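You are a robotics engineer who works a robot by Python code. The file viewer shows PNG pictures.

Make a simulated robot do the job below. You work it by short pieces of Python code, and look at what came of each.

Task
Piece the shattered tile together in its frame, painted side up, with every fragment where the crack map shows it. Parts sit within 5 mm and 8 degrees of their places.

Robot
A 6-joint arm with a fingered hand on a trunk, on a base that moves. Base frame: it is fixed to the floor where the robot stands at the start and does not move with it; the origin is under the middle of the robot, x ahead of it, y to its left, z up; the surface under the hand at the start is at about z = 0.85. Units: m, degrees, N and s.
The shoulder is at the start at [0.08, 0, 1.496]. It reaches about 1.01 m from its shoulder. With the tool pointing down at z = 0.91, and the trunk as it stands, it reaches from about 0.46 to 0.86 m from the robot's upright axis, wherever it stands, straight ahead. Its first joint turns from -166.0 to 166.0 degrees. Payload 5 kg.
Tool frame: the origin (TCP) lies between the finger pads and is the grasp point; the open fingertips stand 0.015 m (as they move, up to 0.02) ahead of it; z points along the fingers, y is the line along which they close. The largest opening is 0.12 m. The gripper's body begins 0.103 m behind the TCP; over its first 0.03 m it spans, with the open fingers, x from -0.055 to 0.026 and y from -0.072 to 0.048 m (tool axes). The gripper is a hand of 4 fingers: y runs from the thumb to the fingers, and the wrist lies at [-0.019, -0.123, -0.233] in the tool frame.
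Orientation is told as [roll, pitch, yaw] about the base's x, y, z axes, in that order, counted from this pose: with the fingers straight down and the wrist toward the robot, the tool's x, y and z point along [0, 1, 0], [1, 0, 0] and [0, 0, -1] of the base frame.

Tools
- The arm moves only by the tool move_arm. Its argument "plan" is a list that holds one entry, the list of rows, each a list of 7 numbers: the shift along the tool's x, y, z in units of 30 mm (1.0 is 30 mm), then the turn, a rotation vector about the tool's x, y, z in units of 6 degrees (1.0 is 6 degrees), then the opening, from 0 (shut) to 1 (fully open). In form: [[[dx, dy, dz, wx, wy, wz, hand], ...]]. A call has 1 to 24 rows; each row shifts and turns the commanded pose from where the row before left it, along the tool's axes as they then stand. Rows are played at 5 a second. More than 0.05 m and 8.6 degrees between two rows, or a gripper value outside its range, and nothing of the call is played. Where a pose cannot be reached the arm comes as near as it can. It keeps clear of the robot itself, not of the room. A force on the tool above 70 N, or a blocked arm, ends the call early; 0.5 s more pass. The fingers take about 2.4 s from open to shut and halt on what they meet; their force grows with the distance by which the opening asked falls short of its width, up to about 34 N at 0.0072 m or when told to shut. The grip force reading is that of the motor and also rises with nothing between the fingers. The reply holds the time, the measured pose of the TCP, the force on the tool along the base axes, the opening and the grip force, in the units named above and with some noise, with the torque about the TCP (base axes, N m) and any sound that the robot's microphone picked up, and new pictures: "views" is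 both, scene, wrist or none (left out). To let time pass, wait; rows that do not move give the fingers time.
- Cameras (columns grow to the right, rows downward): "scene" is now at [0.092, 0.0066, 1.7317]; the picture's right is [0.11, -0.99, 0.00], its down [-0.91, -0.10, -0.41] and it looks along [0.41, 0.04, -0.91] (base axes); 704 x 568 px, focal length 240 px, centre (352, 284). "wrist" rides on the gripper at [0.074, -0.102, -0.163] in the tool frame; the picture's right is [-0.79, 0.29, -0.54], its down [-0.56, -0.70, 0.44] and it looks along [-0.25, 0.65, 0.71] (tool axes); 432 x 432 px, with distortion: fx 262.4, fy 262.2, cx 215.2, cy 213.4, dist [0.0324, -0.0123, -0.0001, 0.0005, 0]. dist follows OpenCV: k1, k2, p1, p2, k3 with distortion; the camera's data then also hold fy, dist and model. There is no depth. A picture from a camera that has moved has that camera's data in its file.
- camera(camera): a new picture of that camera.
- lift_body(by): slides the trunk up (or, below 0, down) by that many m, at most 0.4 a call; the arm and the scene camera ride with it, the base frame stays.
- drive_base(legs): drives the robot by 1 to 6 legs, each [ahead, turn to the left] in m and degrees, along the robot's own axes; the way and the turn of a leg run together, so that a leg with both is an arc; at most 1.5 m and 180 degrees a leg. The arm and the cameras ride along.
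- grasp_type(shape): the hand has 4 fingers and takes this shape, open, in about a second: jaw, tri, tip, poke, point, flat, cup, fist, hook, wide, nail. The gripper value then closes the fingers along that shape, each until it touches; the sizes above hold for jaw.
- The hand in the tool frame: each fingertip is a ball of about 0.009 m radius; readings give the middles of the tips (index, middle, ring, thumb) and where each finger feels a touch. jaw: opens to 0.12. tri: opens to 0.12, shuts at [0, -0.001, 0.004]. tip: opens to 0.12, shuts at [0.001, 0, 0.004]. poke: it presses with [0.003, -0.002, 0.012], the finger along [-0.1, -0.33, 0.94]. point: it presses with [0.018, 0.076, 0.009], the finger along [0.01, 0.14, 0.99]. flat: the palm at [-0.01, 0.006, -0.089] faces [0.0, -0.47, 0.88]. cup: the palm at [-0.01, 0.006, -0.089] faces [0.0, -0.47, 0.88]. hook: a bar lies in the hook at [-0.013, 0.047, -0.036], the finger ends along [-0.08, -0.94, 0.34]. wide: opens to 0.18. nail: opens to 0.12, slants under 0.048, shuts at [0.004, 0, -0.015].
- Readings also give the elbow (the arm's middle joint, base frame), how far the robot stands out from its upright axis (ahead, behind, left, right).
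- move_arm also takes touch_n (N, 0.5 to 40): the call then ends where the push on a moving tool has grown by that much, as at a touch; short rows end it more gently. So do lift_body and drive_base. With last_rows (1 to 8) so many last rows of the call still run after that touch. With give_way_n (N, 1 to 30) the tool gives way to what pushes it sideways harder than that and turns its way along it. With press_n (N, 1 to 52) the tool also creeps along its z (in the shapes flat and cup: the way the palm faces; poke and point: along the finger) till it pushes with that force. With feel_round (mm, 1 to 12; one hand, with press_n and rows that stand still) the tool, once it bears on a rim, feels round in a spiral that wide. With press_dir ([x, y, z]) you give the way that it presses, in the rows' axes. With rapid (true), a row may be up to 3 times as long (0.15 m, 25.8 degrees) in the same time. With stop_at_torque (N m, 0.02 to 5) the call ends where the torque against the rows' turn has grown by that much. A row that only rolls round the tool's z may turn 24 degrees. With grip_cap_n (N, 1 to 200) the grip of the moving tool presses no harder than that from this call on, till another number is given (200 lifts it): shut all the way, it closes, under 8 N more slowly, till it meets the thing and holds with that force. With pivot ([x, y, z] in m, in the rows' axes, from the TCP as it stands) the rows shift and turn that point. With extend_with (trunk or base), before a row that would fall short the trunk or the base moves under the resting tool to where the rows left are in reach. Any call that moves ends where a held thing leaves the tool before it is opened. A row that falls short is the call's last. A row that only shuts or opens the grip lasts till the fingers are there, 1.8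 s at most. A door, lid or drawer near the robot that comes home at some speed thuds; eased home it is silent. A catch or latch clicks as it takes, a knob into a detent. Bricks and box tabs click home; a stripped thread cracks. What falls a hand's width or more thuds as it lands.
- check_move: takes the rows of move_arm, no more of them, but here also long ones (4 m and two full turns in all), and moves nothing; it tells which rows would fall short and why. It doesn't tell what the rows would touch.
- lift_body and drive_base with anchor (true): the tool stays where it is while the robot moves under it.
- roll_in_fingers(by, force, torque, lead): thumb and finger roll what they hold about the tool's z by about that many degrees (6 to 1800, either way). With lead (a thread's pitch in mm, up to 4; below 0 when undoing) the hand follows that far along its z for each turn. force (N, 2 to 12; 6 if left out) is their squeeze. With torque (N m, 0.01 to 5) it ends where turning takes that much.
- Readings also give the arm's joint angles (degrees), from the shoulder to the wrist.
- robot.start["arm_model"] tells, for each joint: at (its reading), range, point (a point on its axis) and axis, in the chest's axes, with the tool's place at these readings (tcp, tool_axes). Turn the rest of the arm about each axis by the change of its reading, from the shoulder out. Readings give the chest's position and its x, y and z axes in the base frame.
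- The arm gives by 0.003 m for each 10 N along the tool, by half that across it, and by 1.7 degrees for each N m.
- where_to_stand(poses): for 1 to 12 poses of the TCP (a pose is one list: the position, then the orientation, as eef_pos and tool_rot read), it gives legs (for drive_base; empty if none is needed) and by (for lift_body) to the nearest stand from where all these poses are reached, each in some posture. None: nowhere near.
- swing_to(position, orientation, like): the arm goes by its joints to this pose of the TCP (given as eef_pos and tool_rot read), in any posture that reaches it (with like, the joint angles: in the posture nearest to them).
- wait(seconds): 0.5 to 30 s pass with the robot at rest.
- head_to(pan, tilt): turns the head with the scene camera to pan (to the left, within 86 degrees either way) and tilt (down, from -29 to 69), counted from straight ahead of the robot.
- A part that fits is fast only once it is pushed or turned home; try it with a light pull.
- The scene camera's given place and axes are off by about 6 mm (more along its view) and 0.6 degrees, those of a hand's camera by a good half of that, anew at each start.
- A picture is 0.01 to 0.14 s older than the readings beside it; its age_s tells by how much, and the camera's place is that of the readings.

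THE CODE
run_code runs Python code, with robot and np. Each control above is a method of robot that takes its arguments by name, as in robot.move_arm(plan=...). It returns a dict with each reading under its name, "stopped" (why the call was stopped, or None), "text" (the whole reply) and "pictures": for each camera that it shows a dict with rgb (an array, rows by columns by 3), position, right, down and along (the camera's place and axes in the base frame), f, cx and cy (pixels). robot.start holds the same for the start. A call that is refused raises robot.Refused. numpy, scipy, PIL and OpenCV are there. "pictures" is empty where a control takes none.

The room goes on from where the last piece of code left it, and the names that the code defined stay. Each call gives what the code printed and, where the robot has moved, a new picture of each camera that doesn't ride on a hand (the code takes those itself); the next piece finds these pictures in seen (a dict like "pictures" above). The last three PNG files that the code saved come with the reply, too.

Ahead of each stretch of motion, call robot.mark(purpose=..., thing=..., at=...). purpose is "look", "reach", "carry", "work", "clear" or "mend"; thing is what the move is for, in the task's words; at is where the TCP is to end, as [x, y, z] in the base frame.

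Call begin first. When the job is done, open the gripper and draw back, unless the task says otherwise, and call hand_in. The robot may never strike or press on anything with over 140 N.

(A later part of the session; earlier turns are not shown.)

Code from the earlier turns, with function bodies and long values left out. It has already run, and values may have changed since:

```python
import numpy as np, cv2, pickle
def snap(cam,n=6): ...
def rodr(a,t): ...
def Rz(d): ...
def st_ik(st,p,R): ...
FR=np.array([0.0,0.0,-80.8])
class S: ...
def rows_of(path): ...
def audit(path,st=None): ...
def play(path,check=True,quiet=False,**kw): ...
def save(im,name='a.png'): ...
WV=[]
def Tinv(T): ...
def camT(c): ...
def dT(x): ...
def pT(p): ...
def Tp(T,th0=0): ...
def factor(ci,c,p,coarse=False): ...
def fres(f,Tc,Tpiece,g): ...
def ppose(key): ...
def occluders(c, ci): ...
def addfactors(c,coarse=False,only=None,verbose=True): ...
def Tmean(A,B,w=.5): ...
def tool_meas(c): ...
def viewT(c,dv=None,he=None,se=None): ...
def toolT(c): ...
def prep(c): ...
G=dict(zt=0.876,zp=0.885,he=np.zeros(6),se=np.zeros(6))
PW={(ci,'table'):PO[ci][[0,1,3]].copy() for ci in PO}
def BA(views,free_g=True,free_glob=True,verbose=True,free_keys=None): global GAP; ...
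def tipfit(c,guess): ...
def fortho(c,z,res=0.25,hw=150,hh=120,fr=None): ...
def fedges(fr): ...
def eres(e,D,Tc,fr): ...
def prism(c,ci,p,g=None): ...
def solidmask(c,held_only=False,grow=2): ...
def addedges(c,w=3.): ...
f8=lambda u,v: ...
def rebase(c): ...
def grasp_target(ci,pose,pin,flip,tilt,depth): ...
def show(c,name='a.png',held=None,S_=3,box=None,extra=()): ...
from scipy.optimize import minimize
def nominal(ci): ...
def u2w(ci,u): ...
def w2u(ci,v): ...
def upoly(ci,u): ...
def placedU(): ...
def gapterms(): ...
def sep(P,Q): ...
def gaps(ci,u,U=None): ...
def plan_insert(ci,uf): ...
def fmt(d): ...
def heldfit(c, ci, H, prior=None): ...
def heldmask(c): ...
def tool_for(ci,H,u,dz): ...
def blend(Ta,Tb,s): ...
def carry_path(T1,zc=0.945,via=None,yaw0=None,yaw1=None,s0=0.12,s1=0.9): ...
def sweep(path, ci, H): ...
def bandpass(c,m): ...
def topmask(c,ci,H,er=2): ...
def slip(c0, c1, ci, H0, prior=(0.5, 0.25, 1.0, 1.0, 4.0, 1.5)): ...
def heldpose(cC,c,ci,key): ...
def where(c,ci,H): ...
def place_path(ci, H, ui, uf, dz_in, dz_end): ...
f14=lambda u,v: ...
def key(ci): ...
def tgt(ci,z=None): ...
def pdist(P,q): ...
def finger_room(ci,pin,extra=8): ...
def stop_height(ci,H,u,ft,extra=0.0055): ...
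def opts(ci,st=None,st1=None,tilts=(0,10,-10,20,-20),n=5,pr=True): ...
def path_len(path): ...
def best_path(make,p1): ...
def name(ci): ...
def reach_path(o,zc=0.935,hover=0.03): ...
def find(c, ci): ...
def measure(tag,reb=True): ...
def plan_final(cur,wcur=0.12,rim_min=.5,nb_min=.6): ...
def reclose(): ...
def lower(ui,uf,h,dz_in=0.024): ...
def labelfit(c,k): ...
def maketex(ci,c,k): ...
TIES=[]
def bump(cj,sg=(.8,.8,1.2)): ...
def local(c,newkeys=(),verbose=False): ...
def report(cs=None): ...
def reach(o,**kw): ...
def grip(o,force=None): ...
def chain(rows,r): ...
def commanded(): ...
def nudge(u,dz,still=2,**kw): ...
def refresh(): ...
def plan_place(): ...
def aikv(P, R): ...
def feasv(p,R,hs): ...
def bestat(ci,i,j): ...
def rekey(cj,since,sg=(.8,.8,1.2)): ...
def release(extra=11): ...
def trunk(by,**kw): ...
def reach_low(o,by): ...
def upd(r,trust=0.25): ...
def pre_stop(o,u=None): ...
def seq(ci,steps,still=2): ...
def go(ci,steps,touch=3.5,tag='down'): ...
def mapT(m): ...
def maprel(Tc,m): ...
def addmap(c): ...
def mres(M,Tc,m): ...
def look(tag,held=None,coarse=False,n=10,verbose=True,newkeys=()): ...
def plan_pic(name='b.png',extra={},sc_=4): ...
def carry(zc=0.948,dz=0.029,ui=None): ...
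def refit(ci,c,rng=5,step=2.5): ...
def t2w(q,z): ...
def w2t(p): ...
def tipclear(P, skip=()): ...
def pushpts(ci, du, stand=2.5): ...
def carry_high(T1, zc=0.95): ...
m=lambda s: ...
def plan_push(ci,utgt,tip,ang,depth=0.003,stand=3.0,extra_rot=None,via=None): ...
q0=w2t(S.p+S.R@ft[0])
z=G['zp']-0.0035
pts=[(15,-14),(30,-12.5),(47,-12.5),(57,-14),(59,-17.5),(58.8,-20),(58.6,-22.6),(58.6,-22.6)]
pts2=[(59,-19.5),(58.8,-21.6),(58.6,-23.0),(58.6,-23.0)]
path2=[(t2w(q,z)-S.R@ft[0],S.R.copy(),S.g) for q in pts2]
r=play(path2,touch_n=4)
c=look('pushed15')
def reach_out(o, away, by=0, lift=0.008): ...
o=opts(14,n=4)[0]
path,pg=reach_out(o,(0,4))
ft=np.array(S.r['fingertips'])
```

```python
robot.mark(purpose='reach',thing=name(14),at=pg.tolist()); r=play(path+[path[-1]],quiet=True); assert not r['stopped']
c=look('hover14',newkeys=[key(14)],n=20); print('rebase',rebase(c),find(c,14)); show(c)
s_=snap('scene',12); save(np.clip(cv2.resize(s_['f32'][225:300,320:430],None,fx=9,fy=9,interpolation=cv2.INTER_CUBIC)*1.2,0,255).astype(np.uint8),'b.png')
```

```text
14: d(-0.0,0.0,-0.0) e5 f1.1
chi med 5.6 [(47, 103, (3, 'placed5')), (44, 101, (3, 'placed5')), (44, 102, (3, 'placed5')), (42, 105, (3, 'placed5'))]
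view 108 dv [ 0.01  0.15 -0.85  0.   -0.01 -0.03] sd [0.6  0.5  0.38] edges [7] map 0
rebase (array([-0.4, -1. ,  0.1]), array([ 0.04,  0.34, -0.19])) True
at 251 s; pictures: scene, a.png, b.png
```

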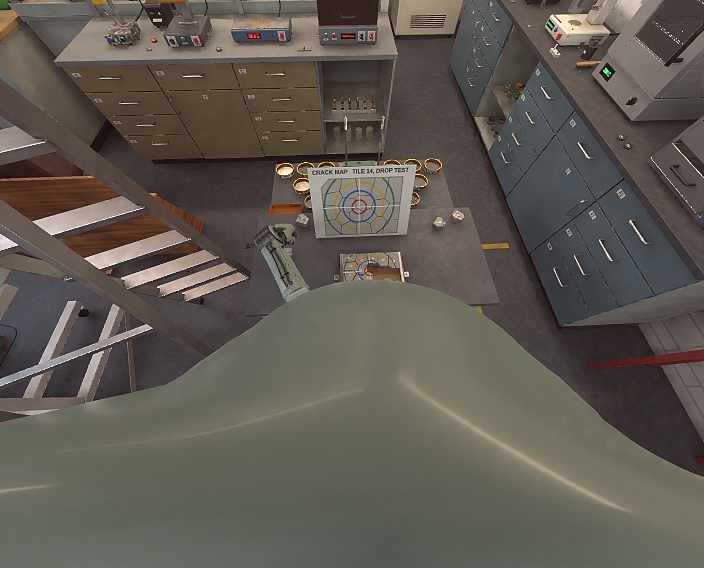

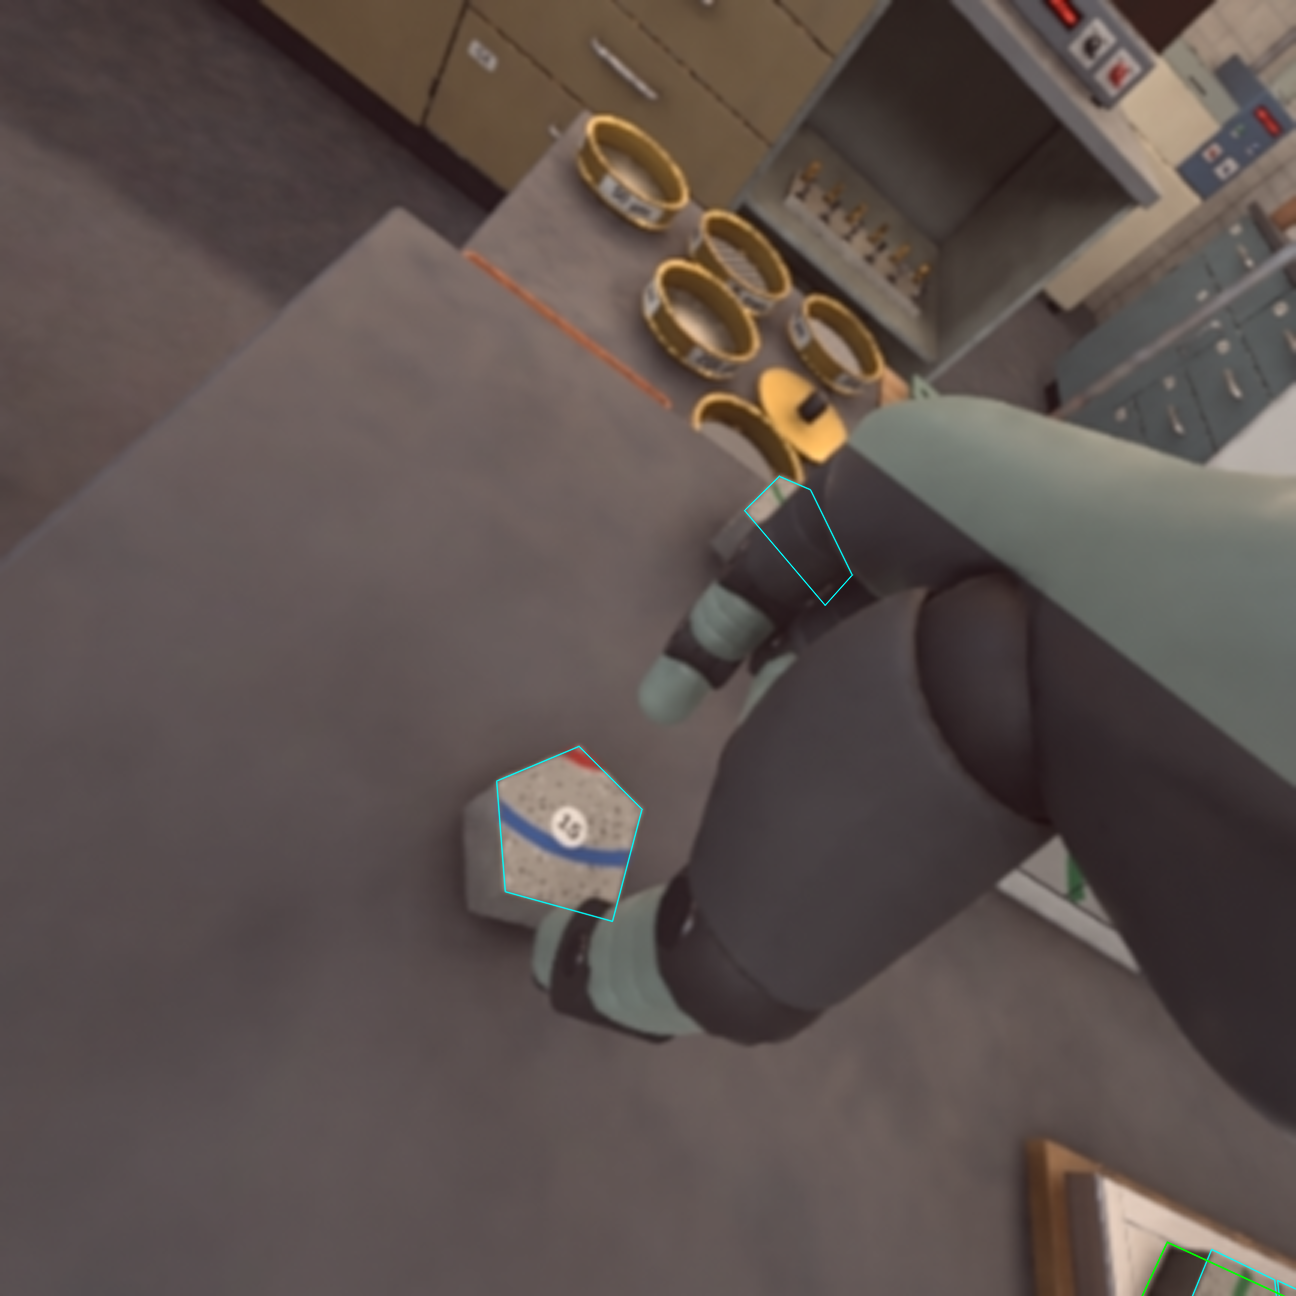

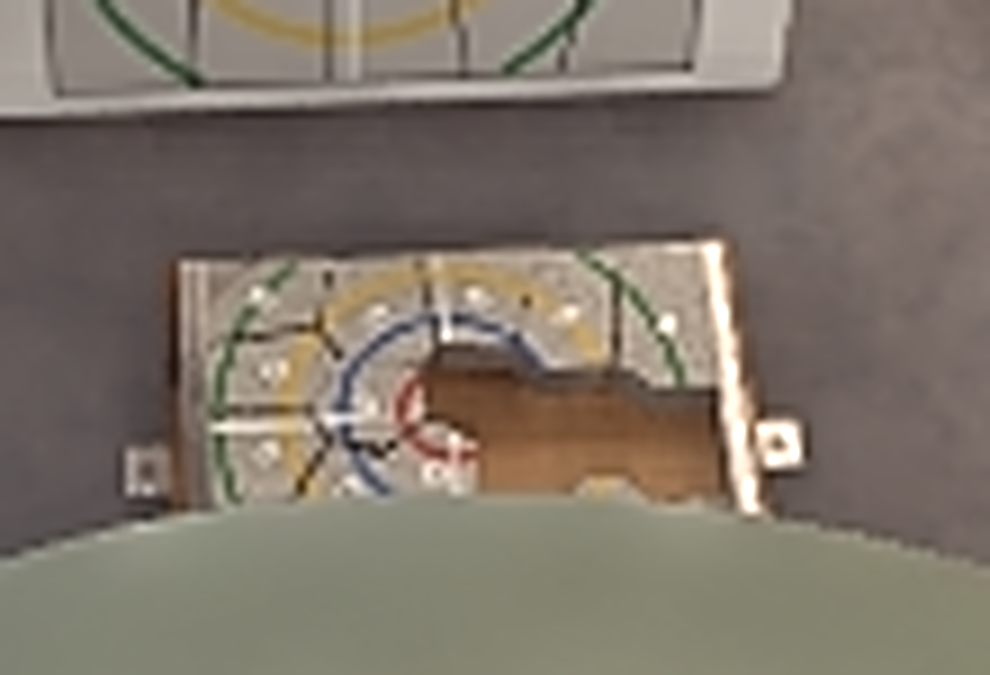

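```python
c=grip(o,force=14); show(c,'b.png',held=S.H)
ft=np.array(S.r['fingertips']); Hi=Tinv(S.H); dep=[(Hi@np.r_[f,1])[2]*1000 for f in (ft[0],ft[3])]; print('tip depth',np.round(dep,1)); assert max(dep)<-1.0 and S.r['finger_gap']>0.034
ui=np.array([3.0,5.0,0.]); print(fmt(gaps(14,ui)))
c=carry(ui=ui); refresh(); ui,uf,h=plan_place(); show(c,held=S.H); report([15,16,19,13])
```

```text
texture 1.06
grasp error mm [0.4 1.  0.4]
{'t': 254.8, 'eef_pos': [0.4439, 0.3531, 0.8795], 'tool_rot': [0.0, 0.0, 5.6], 'contact_force': [-0.1, 0.6, 0.1], 'moment': [-0.05, -0.01, 0.0], 'finger_gap': 0.0393, 'finger_force': 13.7, 'joint angles': [-36.7, 25.0, 0.0, 56.0, -23.8, -50.8, 41.5]} 
    mean force: [-0.47, -0.03, -0.08]
    touch: [[0.0022, 0.0226, 0.0052], -, -, [0.0023, -0.022, 0.0031]]
    joints allow a turn about the tool's z of: [40.0, -80.0]
closure {'d': array([ 1.34,  0.6 , -0.01,  0.29, -0.  , -0.  ]), 'sd': array([0.04, 0.03, 0.05, 0.13, 0.02, 0.02]), 'e': 3.7, 'frac': np.float64(0.97)} w 43.8 top z in tool 0.9
tip depth [-3.5 -2.4]
{13: 3.71, 15: 3.9}
path {'n': 15, 'margin': 17.2, 'board': 0.081, 'elbow': 0.186, 'dq': 10} bow 0 s0 0.1
sweep 0.005
{'t': 258.4, 'eef_pos': [0.3635, -0.0535, 0.9157], 'tool_rot': [-0.4, -0.2, 43.1], 'contact_force': [0.0, -0.5, -1.9], 'moment': [-0.02, 0.0, 0.01], 'finger_gap': 0.0392, 'finger_force': 13.8, 'joint angles': [21.1, 5.6, 0.0, 90.1, 33.4, -79.1, -65.8]} 
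    mean force: [-0.09, -0.07, -1.36]
    touch: [[0.0023, 0.0224, 0.0054], -, -, [0.0015, -0.0222, 0.0033]]
    joints allow a turn about the tool's z of: [180.0, -110.0]
  1:BAD d(-0.1,0.1,0.1) e14 f0.7  2: d(-0.1,0.1,0.1) e7 f0.7  6: d(0.1,0.0,0.1) e8 f0.8  7: d(-0.1,-0.0,-0.1) e5 f0.9  11: d(-0.0,-0.1,0.2) e6 f0.8  12: d(0.1,0.1,-0.2) e5 f0.8  13: d(-0.0,0.0,0.2) e5 f0.9  15: d(-0.0,0.0,-0.0) e4 f1.0  16: d(-0.0,-0.0,-0.0) e3 f0.9  17: d(-0.0,-0.0,0.2) e5 f1.0  18: d(-0.0,-0.1,-0.0) e4 f1.0  19: d(0.0,-0.0,0.0) e4 f1.0
chi med 6.5 [(64, 111, (12, 'placed9')), (58, 111, (17, 'placed13')), (46, 111, (11, 'placed8')), (42, 104, (3, 'placed5'))]
view 111 dv [ 0.19  1.01 -0.56 -0.04  0.02 -0.07] sd [0.03 0.05 0.07] edges [1, 5, 6, 8] map 223
slip {'d': array([-0.04,  0.45,  0.9 , -0.15, -0.47, -0.13]), 'sd': array([0.13, 0.19, 0.29, 0.25, 0.32, 0.19]), 'ncc': 0.983}
rebase (array([-0.5,  0.4, -0.5]), array([-0.07, -0.24,  0.07]))
held u [2.14 4.5  0.21] bottom [2.33 4.8 ] dz 27.3 tilt [-0.33 -0.79] {13: 3.04, 15: 4.04, 19: 6.72}
zp-zt 9.08 top z in tool 0.4 rebase (array([ 0.1,  0.1, -0. ]), array([-0.01, -0.01, -0.02]))
held u [2.09 4.56 0.31] bottom [2.15 4.83] dz 27.3 tilt [-0.03 -0.65] {13: 2.89, 15: 4.1, 19: 6.57}
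final [ 0.34 -0.68 -0.25] {13: 1.48, 15: 1.59, 19: 0.92} later gaps [0.87 2.05] | insert [ 1.6   2.15 -0.22] {13: 2.58, 15: 2.58, 19: 4.03} | stop 0.0131 15
  cell 15 u [ 0.74 -0.71  0.33] sd [0.09 0.1  0.11] {16: 0.92, 19: 0.43, 'B': 0.95}
  cell 16 u [ 0.67 -0.38 -0.56] sd [0.09 0.1  0.08] {15: 0.92, 'R': 0.77, 'B': 1.18}
  cell 19 u [ 1.68 -0.74 -0.22] sd [0.08 0.09 0.07] {13: 3.09, 15: 0.43, 18: 0.62, 'B': 0.93}
  cell 13 u [ 0.18  0.38 -0.99] sd [0.08 0.08 0.1 ] {7: 2.93, 12: 0.35, 18: 0.98, 19: 3.09}
at 258 s; pictures: scene, b.png, a.png
```

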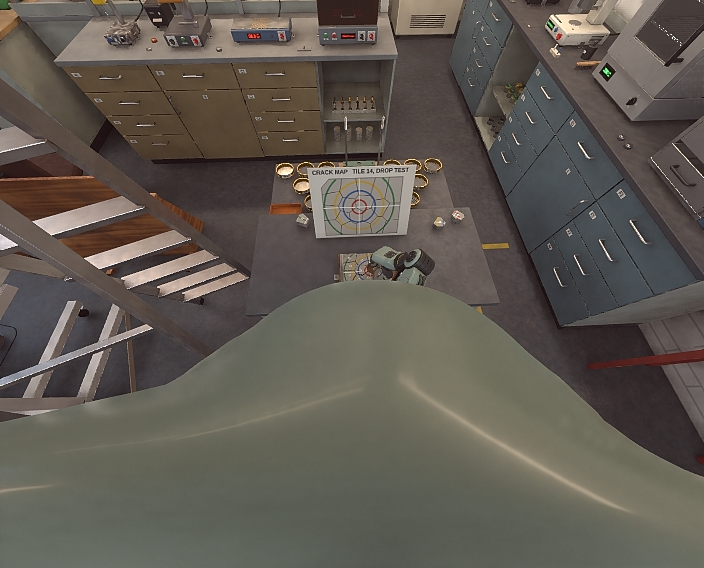

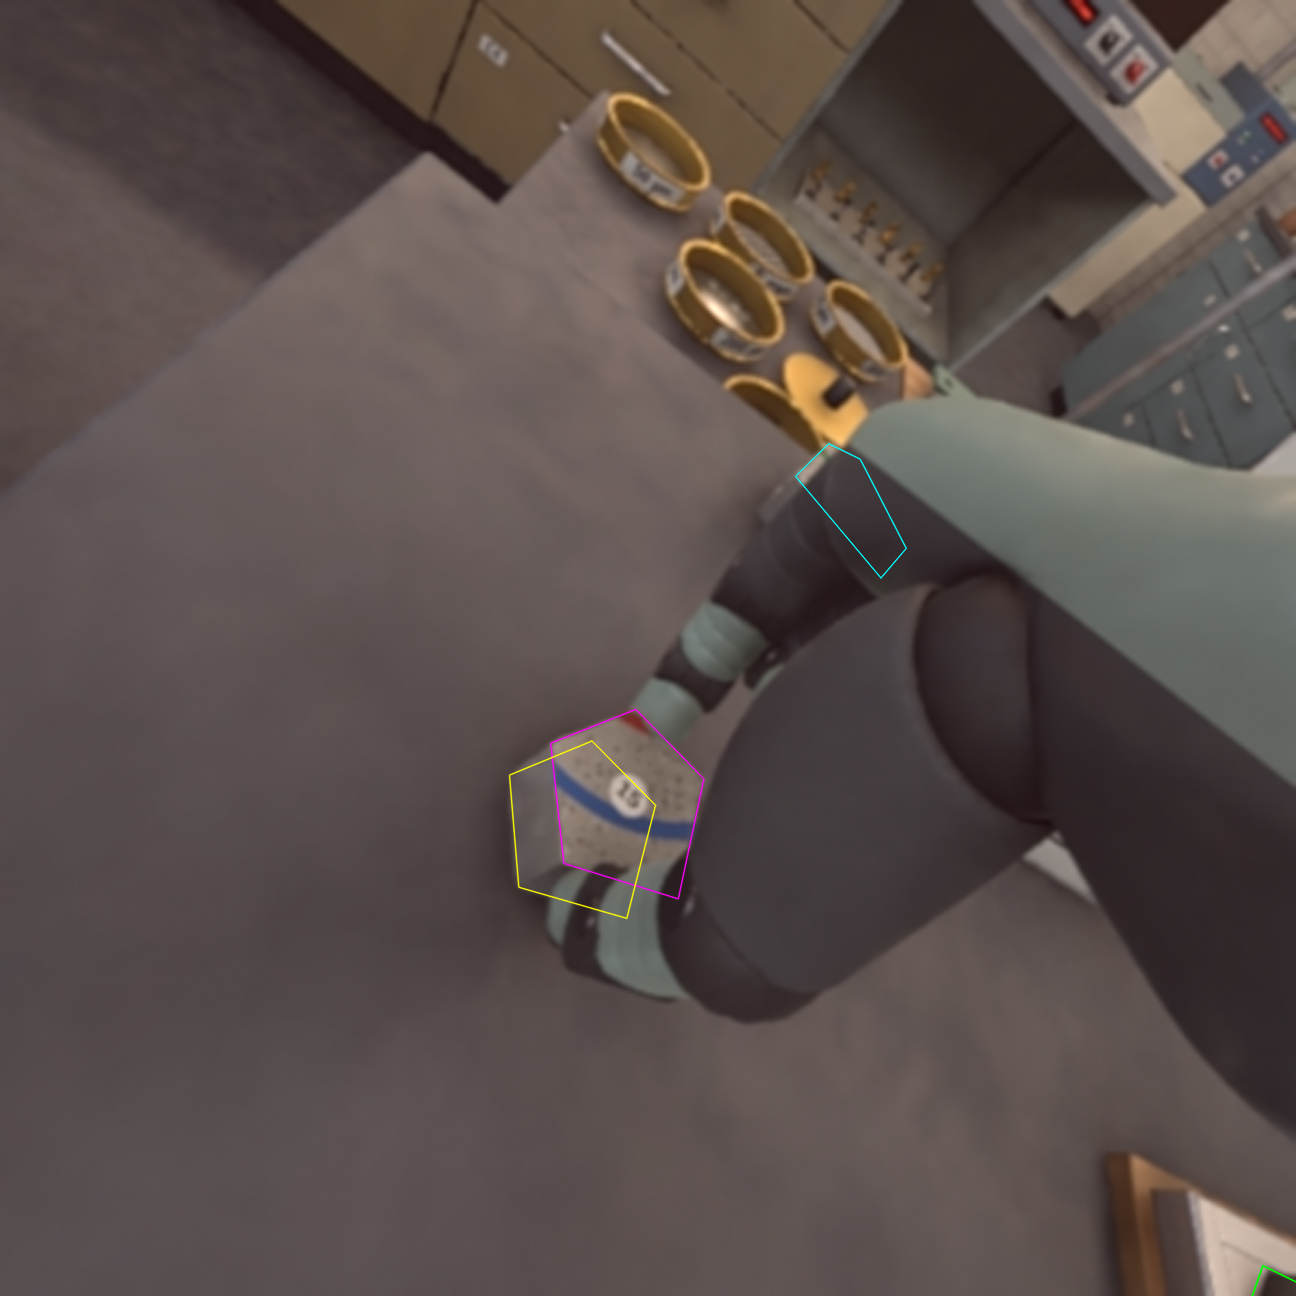

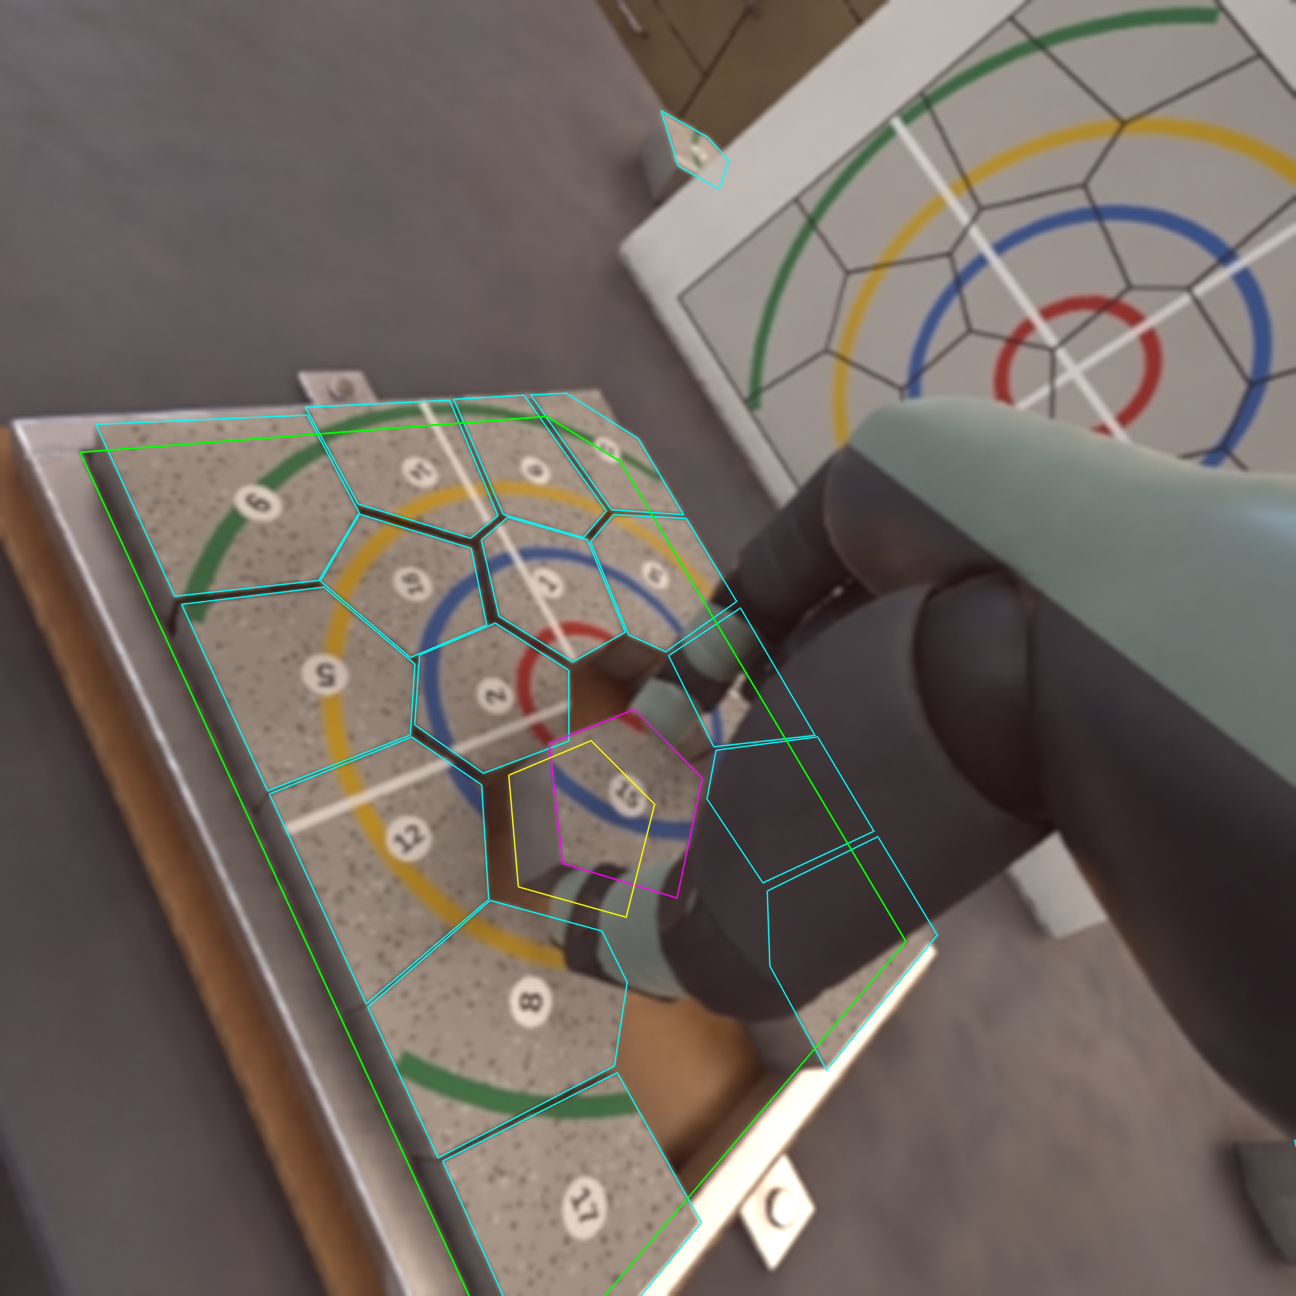

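```python
uf2=np.array([0.2,-0.5,-0.3]); print(fmt(gaps(14,uf2)))
c=lower(np.array([1.9,3.0,0.]),uf2,0.0140); show(c,held=S.H)
```

```text
{13: 1.34, 15: 1.8, 19: 1.01}
{'t': 259.8, 'eef_pos': [0.3586, -0.0514, 0.9038], 'tool_rot': [-0.2, 0.2, 42.6], 'contact_force': [1.4, 0.1, -0.9], 'moment': [0.0, -0.01, -0.02], 'finger_gap': 0.0388, 'finger_force': 13.9, 'joint angles': [21.1, 4.9, 0.0, 89.0, 33.3, -77.8, -66.2]} 
    mean force: [0.87, -0.07, -0.73]
    touch: [[0.0023, 0.0213, 0.0049], -, -, [0.001, -0.0225, 0.0032]]
    joints allow a turn about the tool's z of: [190.0, -120.0]
dev [-0.7  0.9  1. ]
  1: d(-0.0,0.1,0.3) e12 f0.7  2: d(-0.0,0.0,0.3) e7 f0.6  6: d(0.0,0.0,0.1) e7 f0.8  7: d(-0.0,-0.0,-0.1) e6 f0.9  11: d(0.0,-0.0,0.2) e6 f0.8  12: d(0.2,0.1,-0.2) e5 f0.8  13: d(-0.0,0.0,0.1) e5 f0.9  15: d(-0.0,0.0,0.1) e5 f0.8  16: d(0.0,-0.0,0.0) e4 f0.9  17: d(-0.0,0.0,0.2) e5 f1.0  18: d(-0.0,-0.0,-0.0) e4 f1.0  19: d(-0.0,0.0,0.1) e4 f0.9
chi med 5.4 [(52, 112, (11, 'placed8')), (50, 111, (17, 'placed13')), (48, 111, (11, 'placed8')), (47, 112, (12, 'placed9'))]
view 112 dv [-0.78 -0.42  0.04  0.01  0.08 -0.02] sd [0.02 0.03 0.05] edges [1, 5, 6, 8] map 213
slip {'d': array([-0.08,  0.35,  0.31,  0.19, -0.63, -0.96]), 'sd': array([0.12, 0.18, 0.27, 0.22, 0.27, 0.16]), 'ncc': 0.988}
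held u [ 0.85 -1.1   0.48] bottom [ 1.17 -1.09] dz 15.4 tilt [-0.75 -0.15] {13: 2.16, 15: 0.82, 19: 0.8}
at 260 s; pictures: scene, a.png
```

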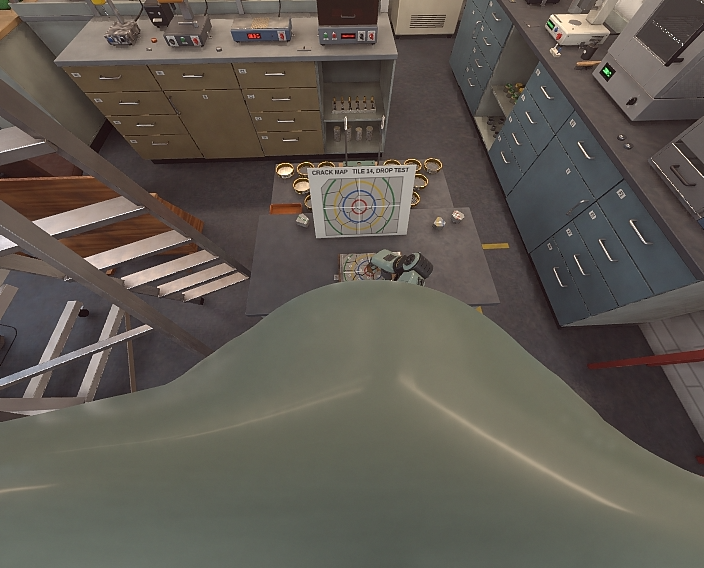

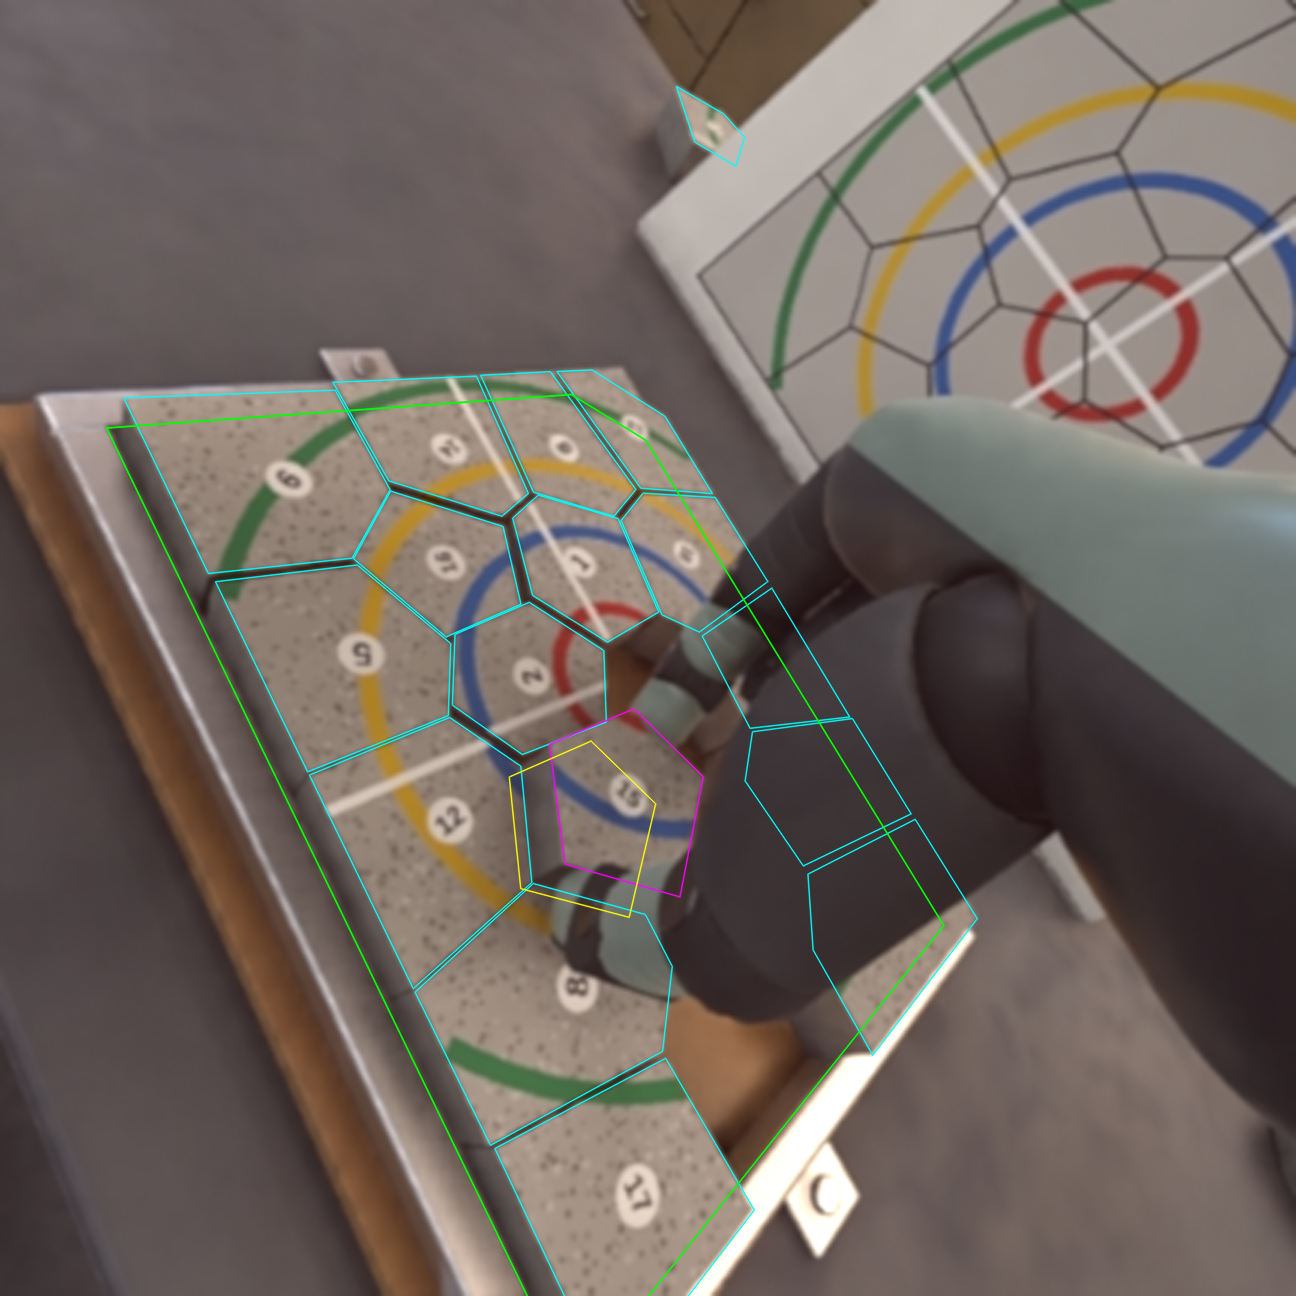

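```python
c=release(); 
if key(14) not in c['F']: refit(14,c)
show(c)
```

```text
{'t': 261.5, 'eef_pos': [0.3586, -0.0514, 0.9037], 'tool_rot': [-0.2, 0.3, 42.6], 'contact_force': [0.4, 0.7, 0.0], 'moment': [0.01, -0.02, 0.01], 'finger_gap': 0.0542, 'finger_force': 0.0, 'joint angles': [21.1, 4.9, 0.0, 89.0, 33.2, -77.8, -66.2]} 
    mean force: [0.22, 0.14, -0.07]
    joints allow a turn about the tool's z of: [190.0, -120.0]
  1: d(-0.1,0.1,0.2) e12 f0.7  2: d(-0.0,0.1,0.4) e7 f0.6  6: d(0.0,-0.0,0.1) e7 f0.8  7: d(-0.0,0.0,-0.0) e6 f0.9  11: d(0.0,-0.1,0.2) e6 f0.8  12: d(0.0,0.0,-0.0) e5 f0.8  13: d(-0.0,-0.0,0.0) e4 f0.9  14: d(0.0,-0.0,0.0) e4 f0.9  15: d(0.0,-0.0,0.0) e8 f0.7  16: d(0.0,-0.0,0.0) e4 f0.9  17: d(-0.1,0.2,0.3) e5 f1.0  18: d(-0.0,-0.0,0.0) e4 f1.0  19: d(-0.0,-0.0,-0.0) e5 f1.0
chi med 7.3 [(239, 113, (17, 'placed13')), (56, 113, (11, 'placed8')), (55, 112, (11, 'placed8')), (49, 111, (17, 'placed13'))]
view 113 dv [-0.73 -0.41  0.05 -0.04  0.06  0.  ] sd [0.05 0.07 0.08] edges [1, 5, 6, 8] map 213
fit shift on release [2.54 1.81 0.22]
  cell 14 u [3.39 0.71 0.7 ] sd [0.05 0.07 0.16] {13: 4.52, 15: 0.38, 19: 3.4}
  cell 19 u [ 1.57 -0.81 -0.18] sd [0.04 0.07 0.08] {13: 3.45, 14: 3.4, 15: 0.67, 18: 0.53, 'B': 0.88}
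  cell 15 u [ 0.85 -0.69  0.3 ] sd [0.07 0.11 0.15] {14: 0.38, 16: 0.75, 19: 0.67, 'B': 0.99}
  cell 13 u [-0.21  0.62 -1.3 ] sd [0.04 0.06 0.12] {7: 2.43, 12: 0.46, 14: 4.52, 18: 0.95, 19: 3.45}
at 262 s; pictures: scene, a.png
```

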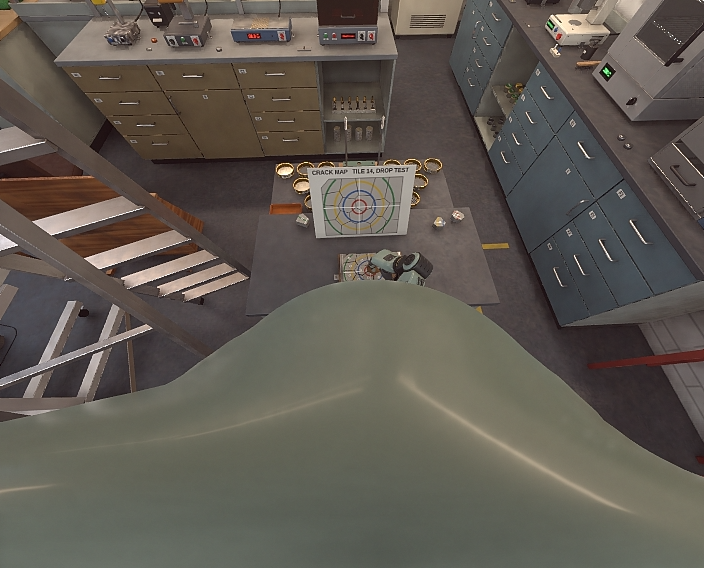

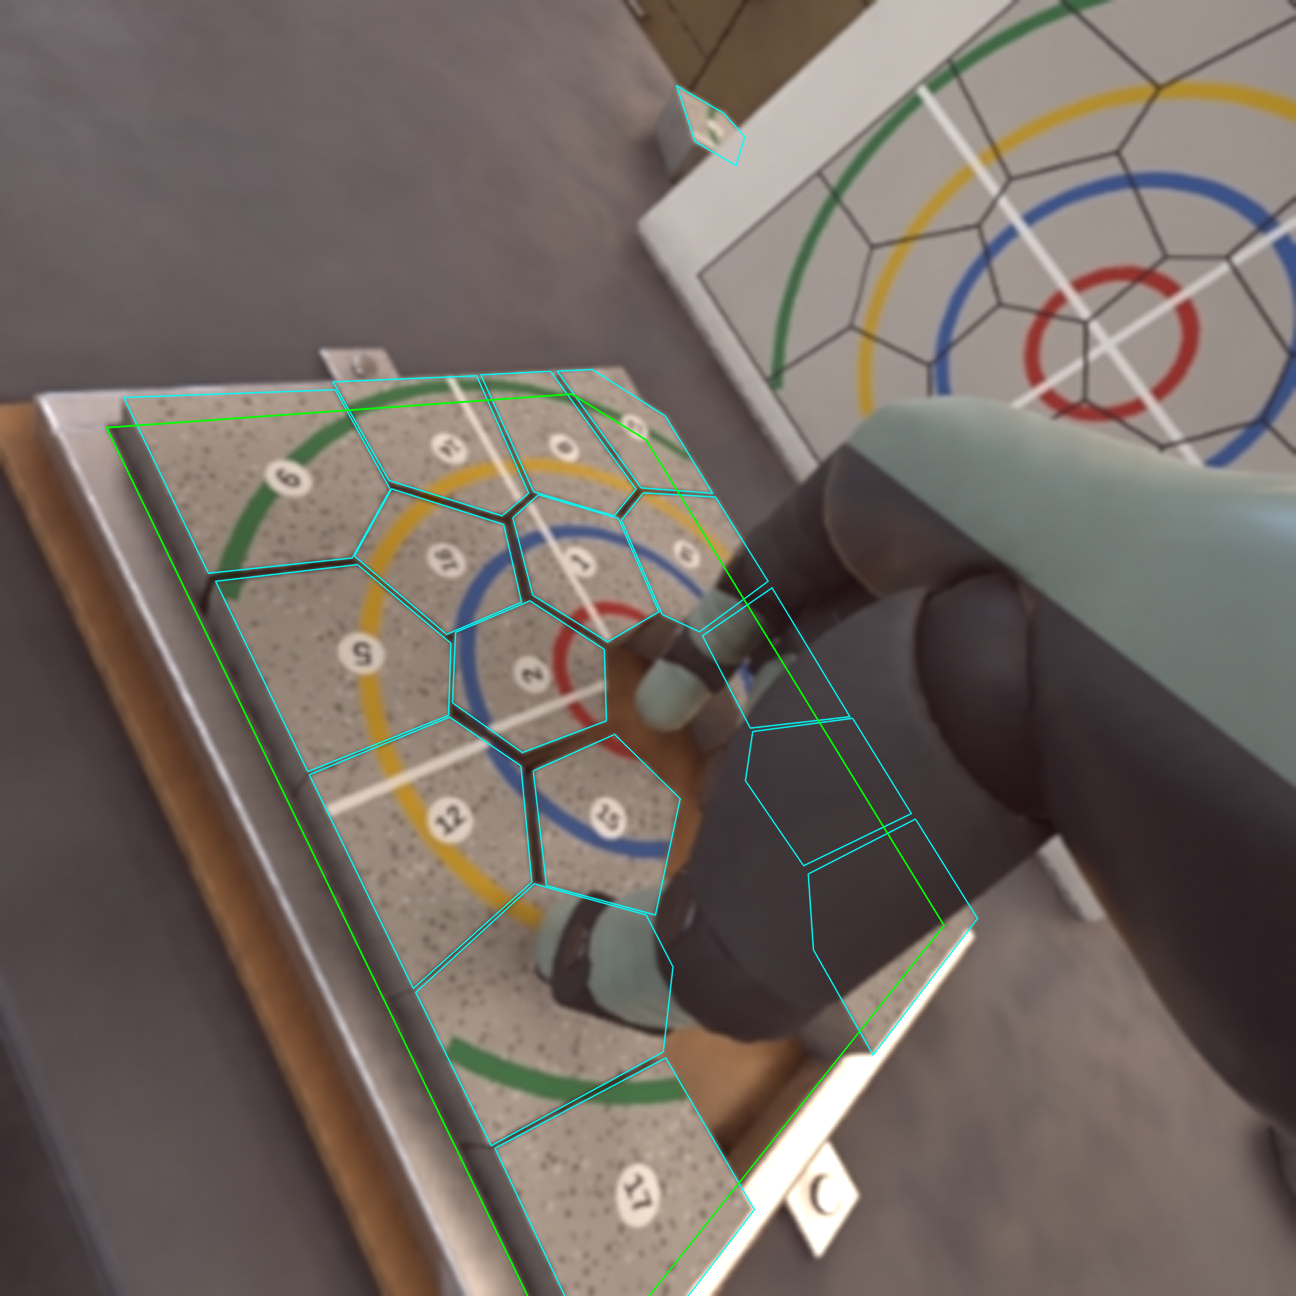

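```python
rekey(17,113,(.4,.4,.6)); local(WV[-1],[key(17)])
def room(ci,U,u0=None,rim=True):
    U={k:v for k,v in U.items() if k!=ci}
    g=lambda u:[s for k,s in gaps(ci,u,U).items() if rim or not isinstance(k,str)]
    f=lambda u:np.log(sum(np.exp(-s/.08) for s in g(u)))*.08
    u0=np.zeros(3) if u0 is None else np.array(u0,float)
    x=minimize(f,u0,method='Nelder-Mead',options=dict(xatol=.01,fatol=1e-5,initial_simplex=u0+np.r_[np.zeros((1,3)),np.eye(3)*.6])).x
    return np.round(x,2),fmt(gaps(ci,x,U))
U=placedU(); report()
for nm,ch in (('14 pushed',{14:[-0.3,-0.6,0]}),('13 too',{14:[-0.3,-0.6,0],13:[0.1,-0.9,-0.8]})):
    V=dict(U); V.update({k:np.array(v,float) for k,v in ch.items()}); V[10]=np.array([1.,0,0]); print(nm,'9:',room(9,V)); V[9]=np.array([0.8,0,0.]); print('   8:',room(8,V))
print('10:',room(10,U,rim=False),room(10,U))
```

```text
cell 1 u [-0.76  1.01 -0.3 ] sd [0.08 0.08 0.03] {2: 1.74, 6: 2.62, 'L': 0.82, 'T': 0.73, 'C': 0.31}
  cell 2 u [-0.14  1.24  0.33] sd [0.07 0.08 0.04] {1: 1.74, 3: 1.63, 6: 2.81, 7: 0.92, 'T': 0.42}
  cell 3 u [ 0.69  0.74 -1.2 ] sd [0.07 0.08 0.03] {2: 1.63, 4: 0.72, 'T': 0.48}
  cell 4 u [ 0.32  0.89 -0.6 ] sd [0.07 0.07 0.04] {3: 0.72, 5: 2.26, 'T': 0.75}
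  cell 5 u [ 1.4   0.91 -0.17] sd [0.08 0.08 0.04] {4: 2.26, 'R': 0.17, 'T': 0.81}
  cell 6 u [-0.85 -0.39  0.24] sd [0.08 0.08 0.04] {1: 2.62, 2: 2.81, 7: 0.49, 11: 1.79, 'L': 0.78}
  cell 7 u [-0.69  1.87  0.41] sd [0.04 0.04 0.11] {2: 0.92, 6: 0.49, 11: 2.38, 12: 3.76, 13: 2.43}
  cell 11 u [-0.57 -0.95 -0.19] sd [0.08 0.08 0.03] {6: 1.79, 7: 2.38, 12: 2.64, 17: 0.84, 'L': 1.04}
  cell 12 u [ 0.82 -1.34 -0.89] sd [0.04 0.04 0.12] {7: 3.76, 11: 2.64, 13: 0.46, 17: 0.4, 18: 1.29}
  cell 13 u [-0.24  0.6  -1.32] sd [0.04 0.06 0.12] {7: 2.43, 12: 0.46, 14: 4.53, 18: 0.96, 19: 3.46}
  cell 14 u [3.36 0.68 0.69] sd [0.05 0.07 0.16] {13: 4.53, 15: 0.39, 19: 3.42}
  cell 15 u [ 0.81 -0.73  0.28] sd [0.07 0.11 0.15] {14: 0.39, 16: 0.77, 19: 0.68, 'B': 0.95}
  cell 16 u [ 0.55 -0.46 -0.54] sd [0.06 0.1  0.1 ] {15: 0.77, 'R': 0.9, 'B': 1.11}
  cell 17 u [ 1.38 -0.49 -0.63] sd [0.05 0.06 0.1 ] {11: 0.84, 12: 0.4, 18: 2.4, 'L': 2.79, 'B': 1.02}
  cell 18 u [ 2.33 -0.51 -0.62] sd [0.05 0.07 0.13] {12: 1.29, 13: 0.96, 17: 2.4, 19: 0.53, 'B': 1.01}
  cell 19 u [ 1.53 -0.85 -0.19] sd [0.04 0.07 0.08] {13: 3.46, 14: 3.42, 15: 0.68, 18: 0.53, 'B': 0.83}
14 pushed 9: (array([ 0.18,  0.05, -0.  ]), {4: 2.14, 5: 2.85, 14: 2.24, 15: 2.18, 10: 2.22})
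   8: (array([ 0.26,  0.54, -1.21]), {2: 1.97, 3: 1.67, 4: 1.67, 7: 1.95, 13: 1.62, 14: 2.06, 9: 1.82})
13 too 9: (array([ 0.18,  0.05, -0.  ]), {4: 2.14, 5: 2.85, 14: 2.24, 15: 2.18, 10: 2.22})
   8: (array([ 0.1 ,  0.02, -0.08]), {2: 2.39, 3: 1.89, 4: 2.04, 7: 1.94, 13: 2.07, 14: 1.89, 9: 2.1})
10: (array([ 1.22,  0.2 , -0.54]), {5: 2.11, 15: 2.3, 16: 2.11, 'R': 0.2}) (array([-0.06,  0.58,  0.  ]), {5: 1.75, 15: 1.72, 16: 2.39, 'R': 1.75})
at 262 s; pictures: none, as the robot has not moved
```

```python
print(rebase(WV[-1])); ft=np.array(S.r['fingertips']); q0=w2t(S.p+S.R@ft[0]); print(q0,((S.p+S.R@ft[0])[2]-G['zp'])*1000)
u=placedU()[14]; qa,qb=pushpts(14,np.array([-0.4,-0.9])-u[:2],3.0); print(qa,qb)
R0=S.R.copy(); Rp=lambda a:R0@rodr([1,0,0],np.radians(a))
way=[((14,5),11,3.5),((31,7),8,8),((47,1),3,12),((57,-9),-2,14),(qa,-3,14)]
path=[(t2w(q,G['zp']+h/1000)-Rp(a)@ft[0],Rp(a),S.g) for q,h,a in way]
path2=[(t2w(qa+(qb-qa)*s,G['zp']-0.003)-Rp(14)@ft[0],Rp(14),S.g) for s in (.4,.75,1,1)]
for p,R,g in path+path2: print(np.round(w2t(p+R@ft[0]),1),[round(((p+R@ft[i])[2]-G['zp'])*1000,1) for i in (0,3)],fmt(tipclear(p+R@ft[0])),fmt(tipclear(p+R@ft[3])),np.round(st_ik(S.st,p,R)))
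print(audit(path+path2),robot.check_move(plan=[rows_of(path+path2)])['text'])
```

```text
(array([-0.2, -1. ,  0.4]), array([-0.06, -0.02, -0.01]))
[5.56684855 2.66637129] 10.90777549994315
[ 57.21445332 -13.36720303] [ 50.68703933 -16.11500417]
[14.  5.] [np.float64(11.0), np.float64(18.2)] {14: 7.02} {} [ 20.   7.  88.  30. -80. -64.]
[31.  7.] [np.float64(8.0), np.float64(20.8)] {14: 2.2} {} [ 20.  10.  86.  25. -82. -63.]
[47.  1.] [np.float64(3.0), np.float64(20.8)] {14: 4.29} {} [ 20.  11.  84.  22. -84. -62.]
[57. -9.] [np.float64(-2.0), np.float64(18.3)] {14: 5.46} {} [ 20.  11.  84.  20. -85. -63.]
[ 57.2 -13.4] [np.float64(-3.0), np.float64(17.3)] {14: 2.89} {} [ 21.  11.  84.  20. -85. -63.]
[ 54.6 -14.5] [np.float64(-3.0), np.float64(17.3)] {14: 0.16, 15: 6.96} {} [ 20.  10.  85.  20. -85. -63.]
[ 52.3 -15.4] [np.float64(-3.0), np.float64(17.3)] {14: -2.22, 15: 5.93} {} [ 20.  10.  85.  20. -85. -63.]
[ 50.7 -16.1] [np.float64(-3.0), np.float64(17.3)] {14: -3.92, 15: 5.32} {} [ 20.  10.  85.  20. -85. -63.]
[ 50.7 -16.1] [np.float64(-3.0), np.float64(17.3)] {14: -3.92, 15: 5.32} {} [ 20.  10.  85.  20. -85. -63.]
{'n': 9, 'margin': 21.2, 'board': 0.157, 'elbow': 0.191, 'dq': 4} every row is in reach
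fingertips at the last pose, as now bent (base frame): [[0.373, -0.076, 0.884], [0.364, -0.1, 0.953], [0.377, -0.118, 0.964], [0.322, -0.123, 0.904]]
at 262 s; pictures: scene
```

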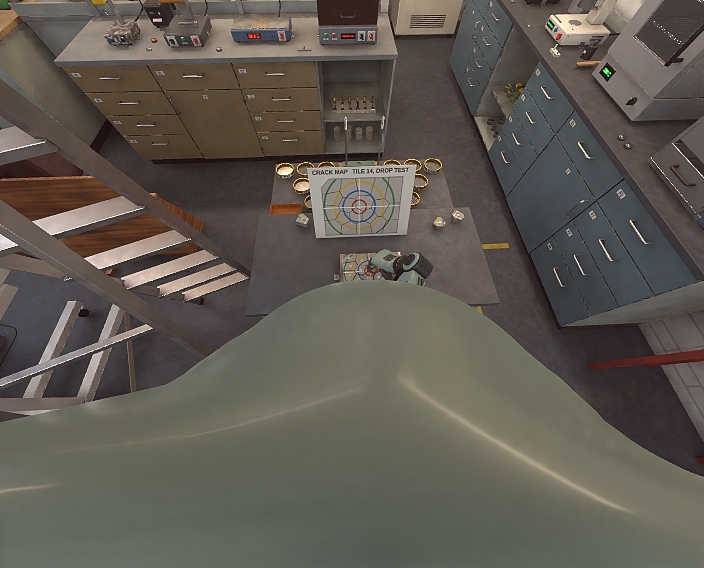

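```python
way=[((14,6),11.5,3),((31,10),10,7),((48,3),4,10.5),((57.5,-8.5),-2,12),(qa+[.5,.3],-3,12)]
path=[(t2w(q,G['zp']+h/1000)-Rp(a)@ft[0],Rp(a),S.g) for q,h,a in way]
path2=[(t2w(qa+(qb-qa)*s,G['zp']-0.003)-Rp(12)@ft[0],Rp(12),S.g) for s in (.4,.8,1.08,1.08)]
robot.mark(purpose='mend',thing=name(14),at=path2[-1][0].tolist())
r=play(path,quiet=True); assert not r['stopped']
c=look('before14',n=8,verbose=False); print(rebase(c),w2t(S.p+S.R@ft[0])); report([14])
r=play(path2,touch_n=4)
bump(14,(4,4,3)); PW[key(14)]=u2w(14,np.array([0.2,-0.5,0.]))
for k in (13,15,19): bump(k,(.5,.5,1))
c=look('pushed14'); report([14,13,15,19]); show(c); print(w2t(toolT(c)[:3,3]+toolT(c)[:3,:3]@ft[0]))
```

```text
(array([-0.3, -0.3, -0.1]), array([ 0.06,  0.23, -0.36])) [ 57.74548017 -13.61422078]
  cell 14 u [3.44 0.7  0.62] sd [0.04 0.04 0.11] {13: 4.53, 15: 0.38, 19: 3.44}
{'t': 263.9, 'eef_pos': [0.3486, -0.0992, 0.8981], 'tool_rot': [0.2, 12.4, 42.6], 'contact_force': [0.7, 0.0, 0.0], 'moment': [-0.01, -0.02, -0.04], 'finger_gap': 0.0547, 'finger_force': 0.0, 'joint angles': [21.2, 9.3, 0.0, 85.8, 22.0, -84.1, -63.8]} 
    touch: [[0.0098, 0.0363, 0.003], -, -, -]
    joints allow a turn about the tool's z of: [200.0, -90.0]
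  1: d(-0.0,0.0,0.0) e9 f0.8  2: d(-0.1,-0.0,-0.1) e6 f0.9  3: d(0.0,0.1,0.2) e5 f0.3  6: d(0.1,-0.0,0.0) e6 f0.8  7: d(-0.0,-0.0,-0.0) e5 f0.9  11: d(0.0,-0.0,0.1) e5 f0.8  12: d(0.0,0.0,0.0) e6 f0.8  13: d(-0.0,-0.0,-0.0) e5 f0.9  14: d(0.0,-0.0,0.0) e4 f0.9  15: d(-0.0,-0.0,-0.0) e4 f1.0  16: d(-0.1,0.2,0.5) e10 f0.5  17: d(-0.0,-0.0,-0.0) e5 f1.0  18: d(-0.0,-0.0,0.1) e4 f1.0  19: d(-0.0,-0.0,0.0) e4 f1.0
chi med 7.6 [(62, 115, (17, 'placed14')), (55, 114, (17, 'placed14')), (54, 114, (11, 'placed8')), (47, 113, (11, 'placed8'))]
view 115 dv [-0.75 -0.12 -0.37 -0.05 -0.07 -0.05] sd [0.04 0.05 0.07] edges [5, 6] map 155
  cell 14 u [ 0.66 -0.34  0.46] sd [0.04 0.04 0.14] {13: 1.83, 15: 1.73, 19: 1.37}
  cell 13 u [-0.14  0.61 -1.4 ] sd [0.04 0.04 0.12] {7: 2.44, 12: 0.5, 14: 1.83, 18: 0.98, 19: 3.46}
  cell 15 u [ 0.88 -0.69  0.01] sd [0.04 0.05 0.09] {14: 1.73, 16: 0.89, 19: 0.7, 'B': 1.08}
  cell 19 u [ 1.65 -0.85 -0.09] sd [0.03 0.04 0.07] {13: 3.46, 14: 1.37, 15: 0.7, 18: 0.56, 'B': 0.88}
[ 51.2817755  -16.00686015]
at 264 s; pictures: scene, a.png
```

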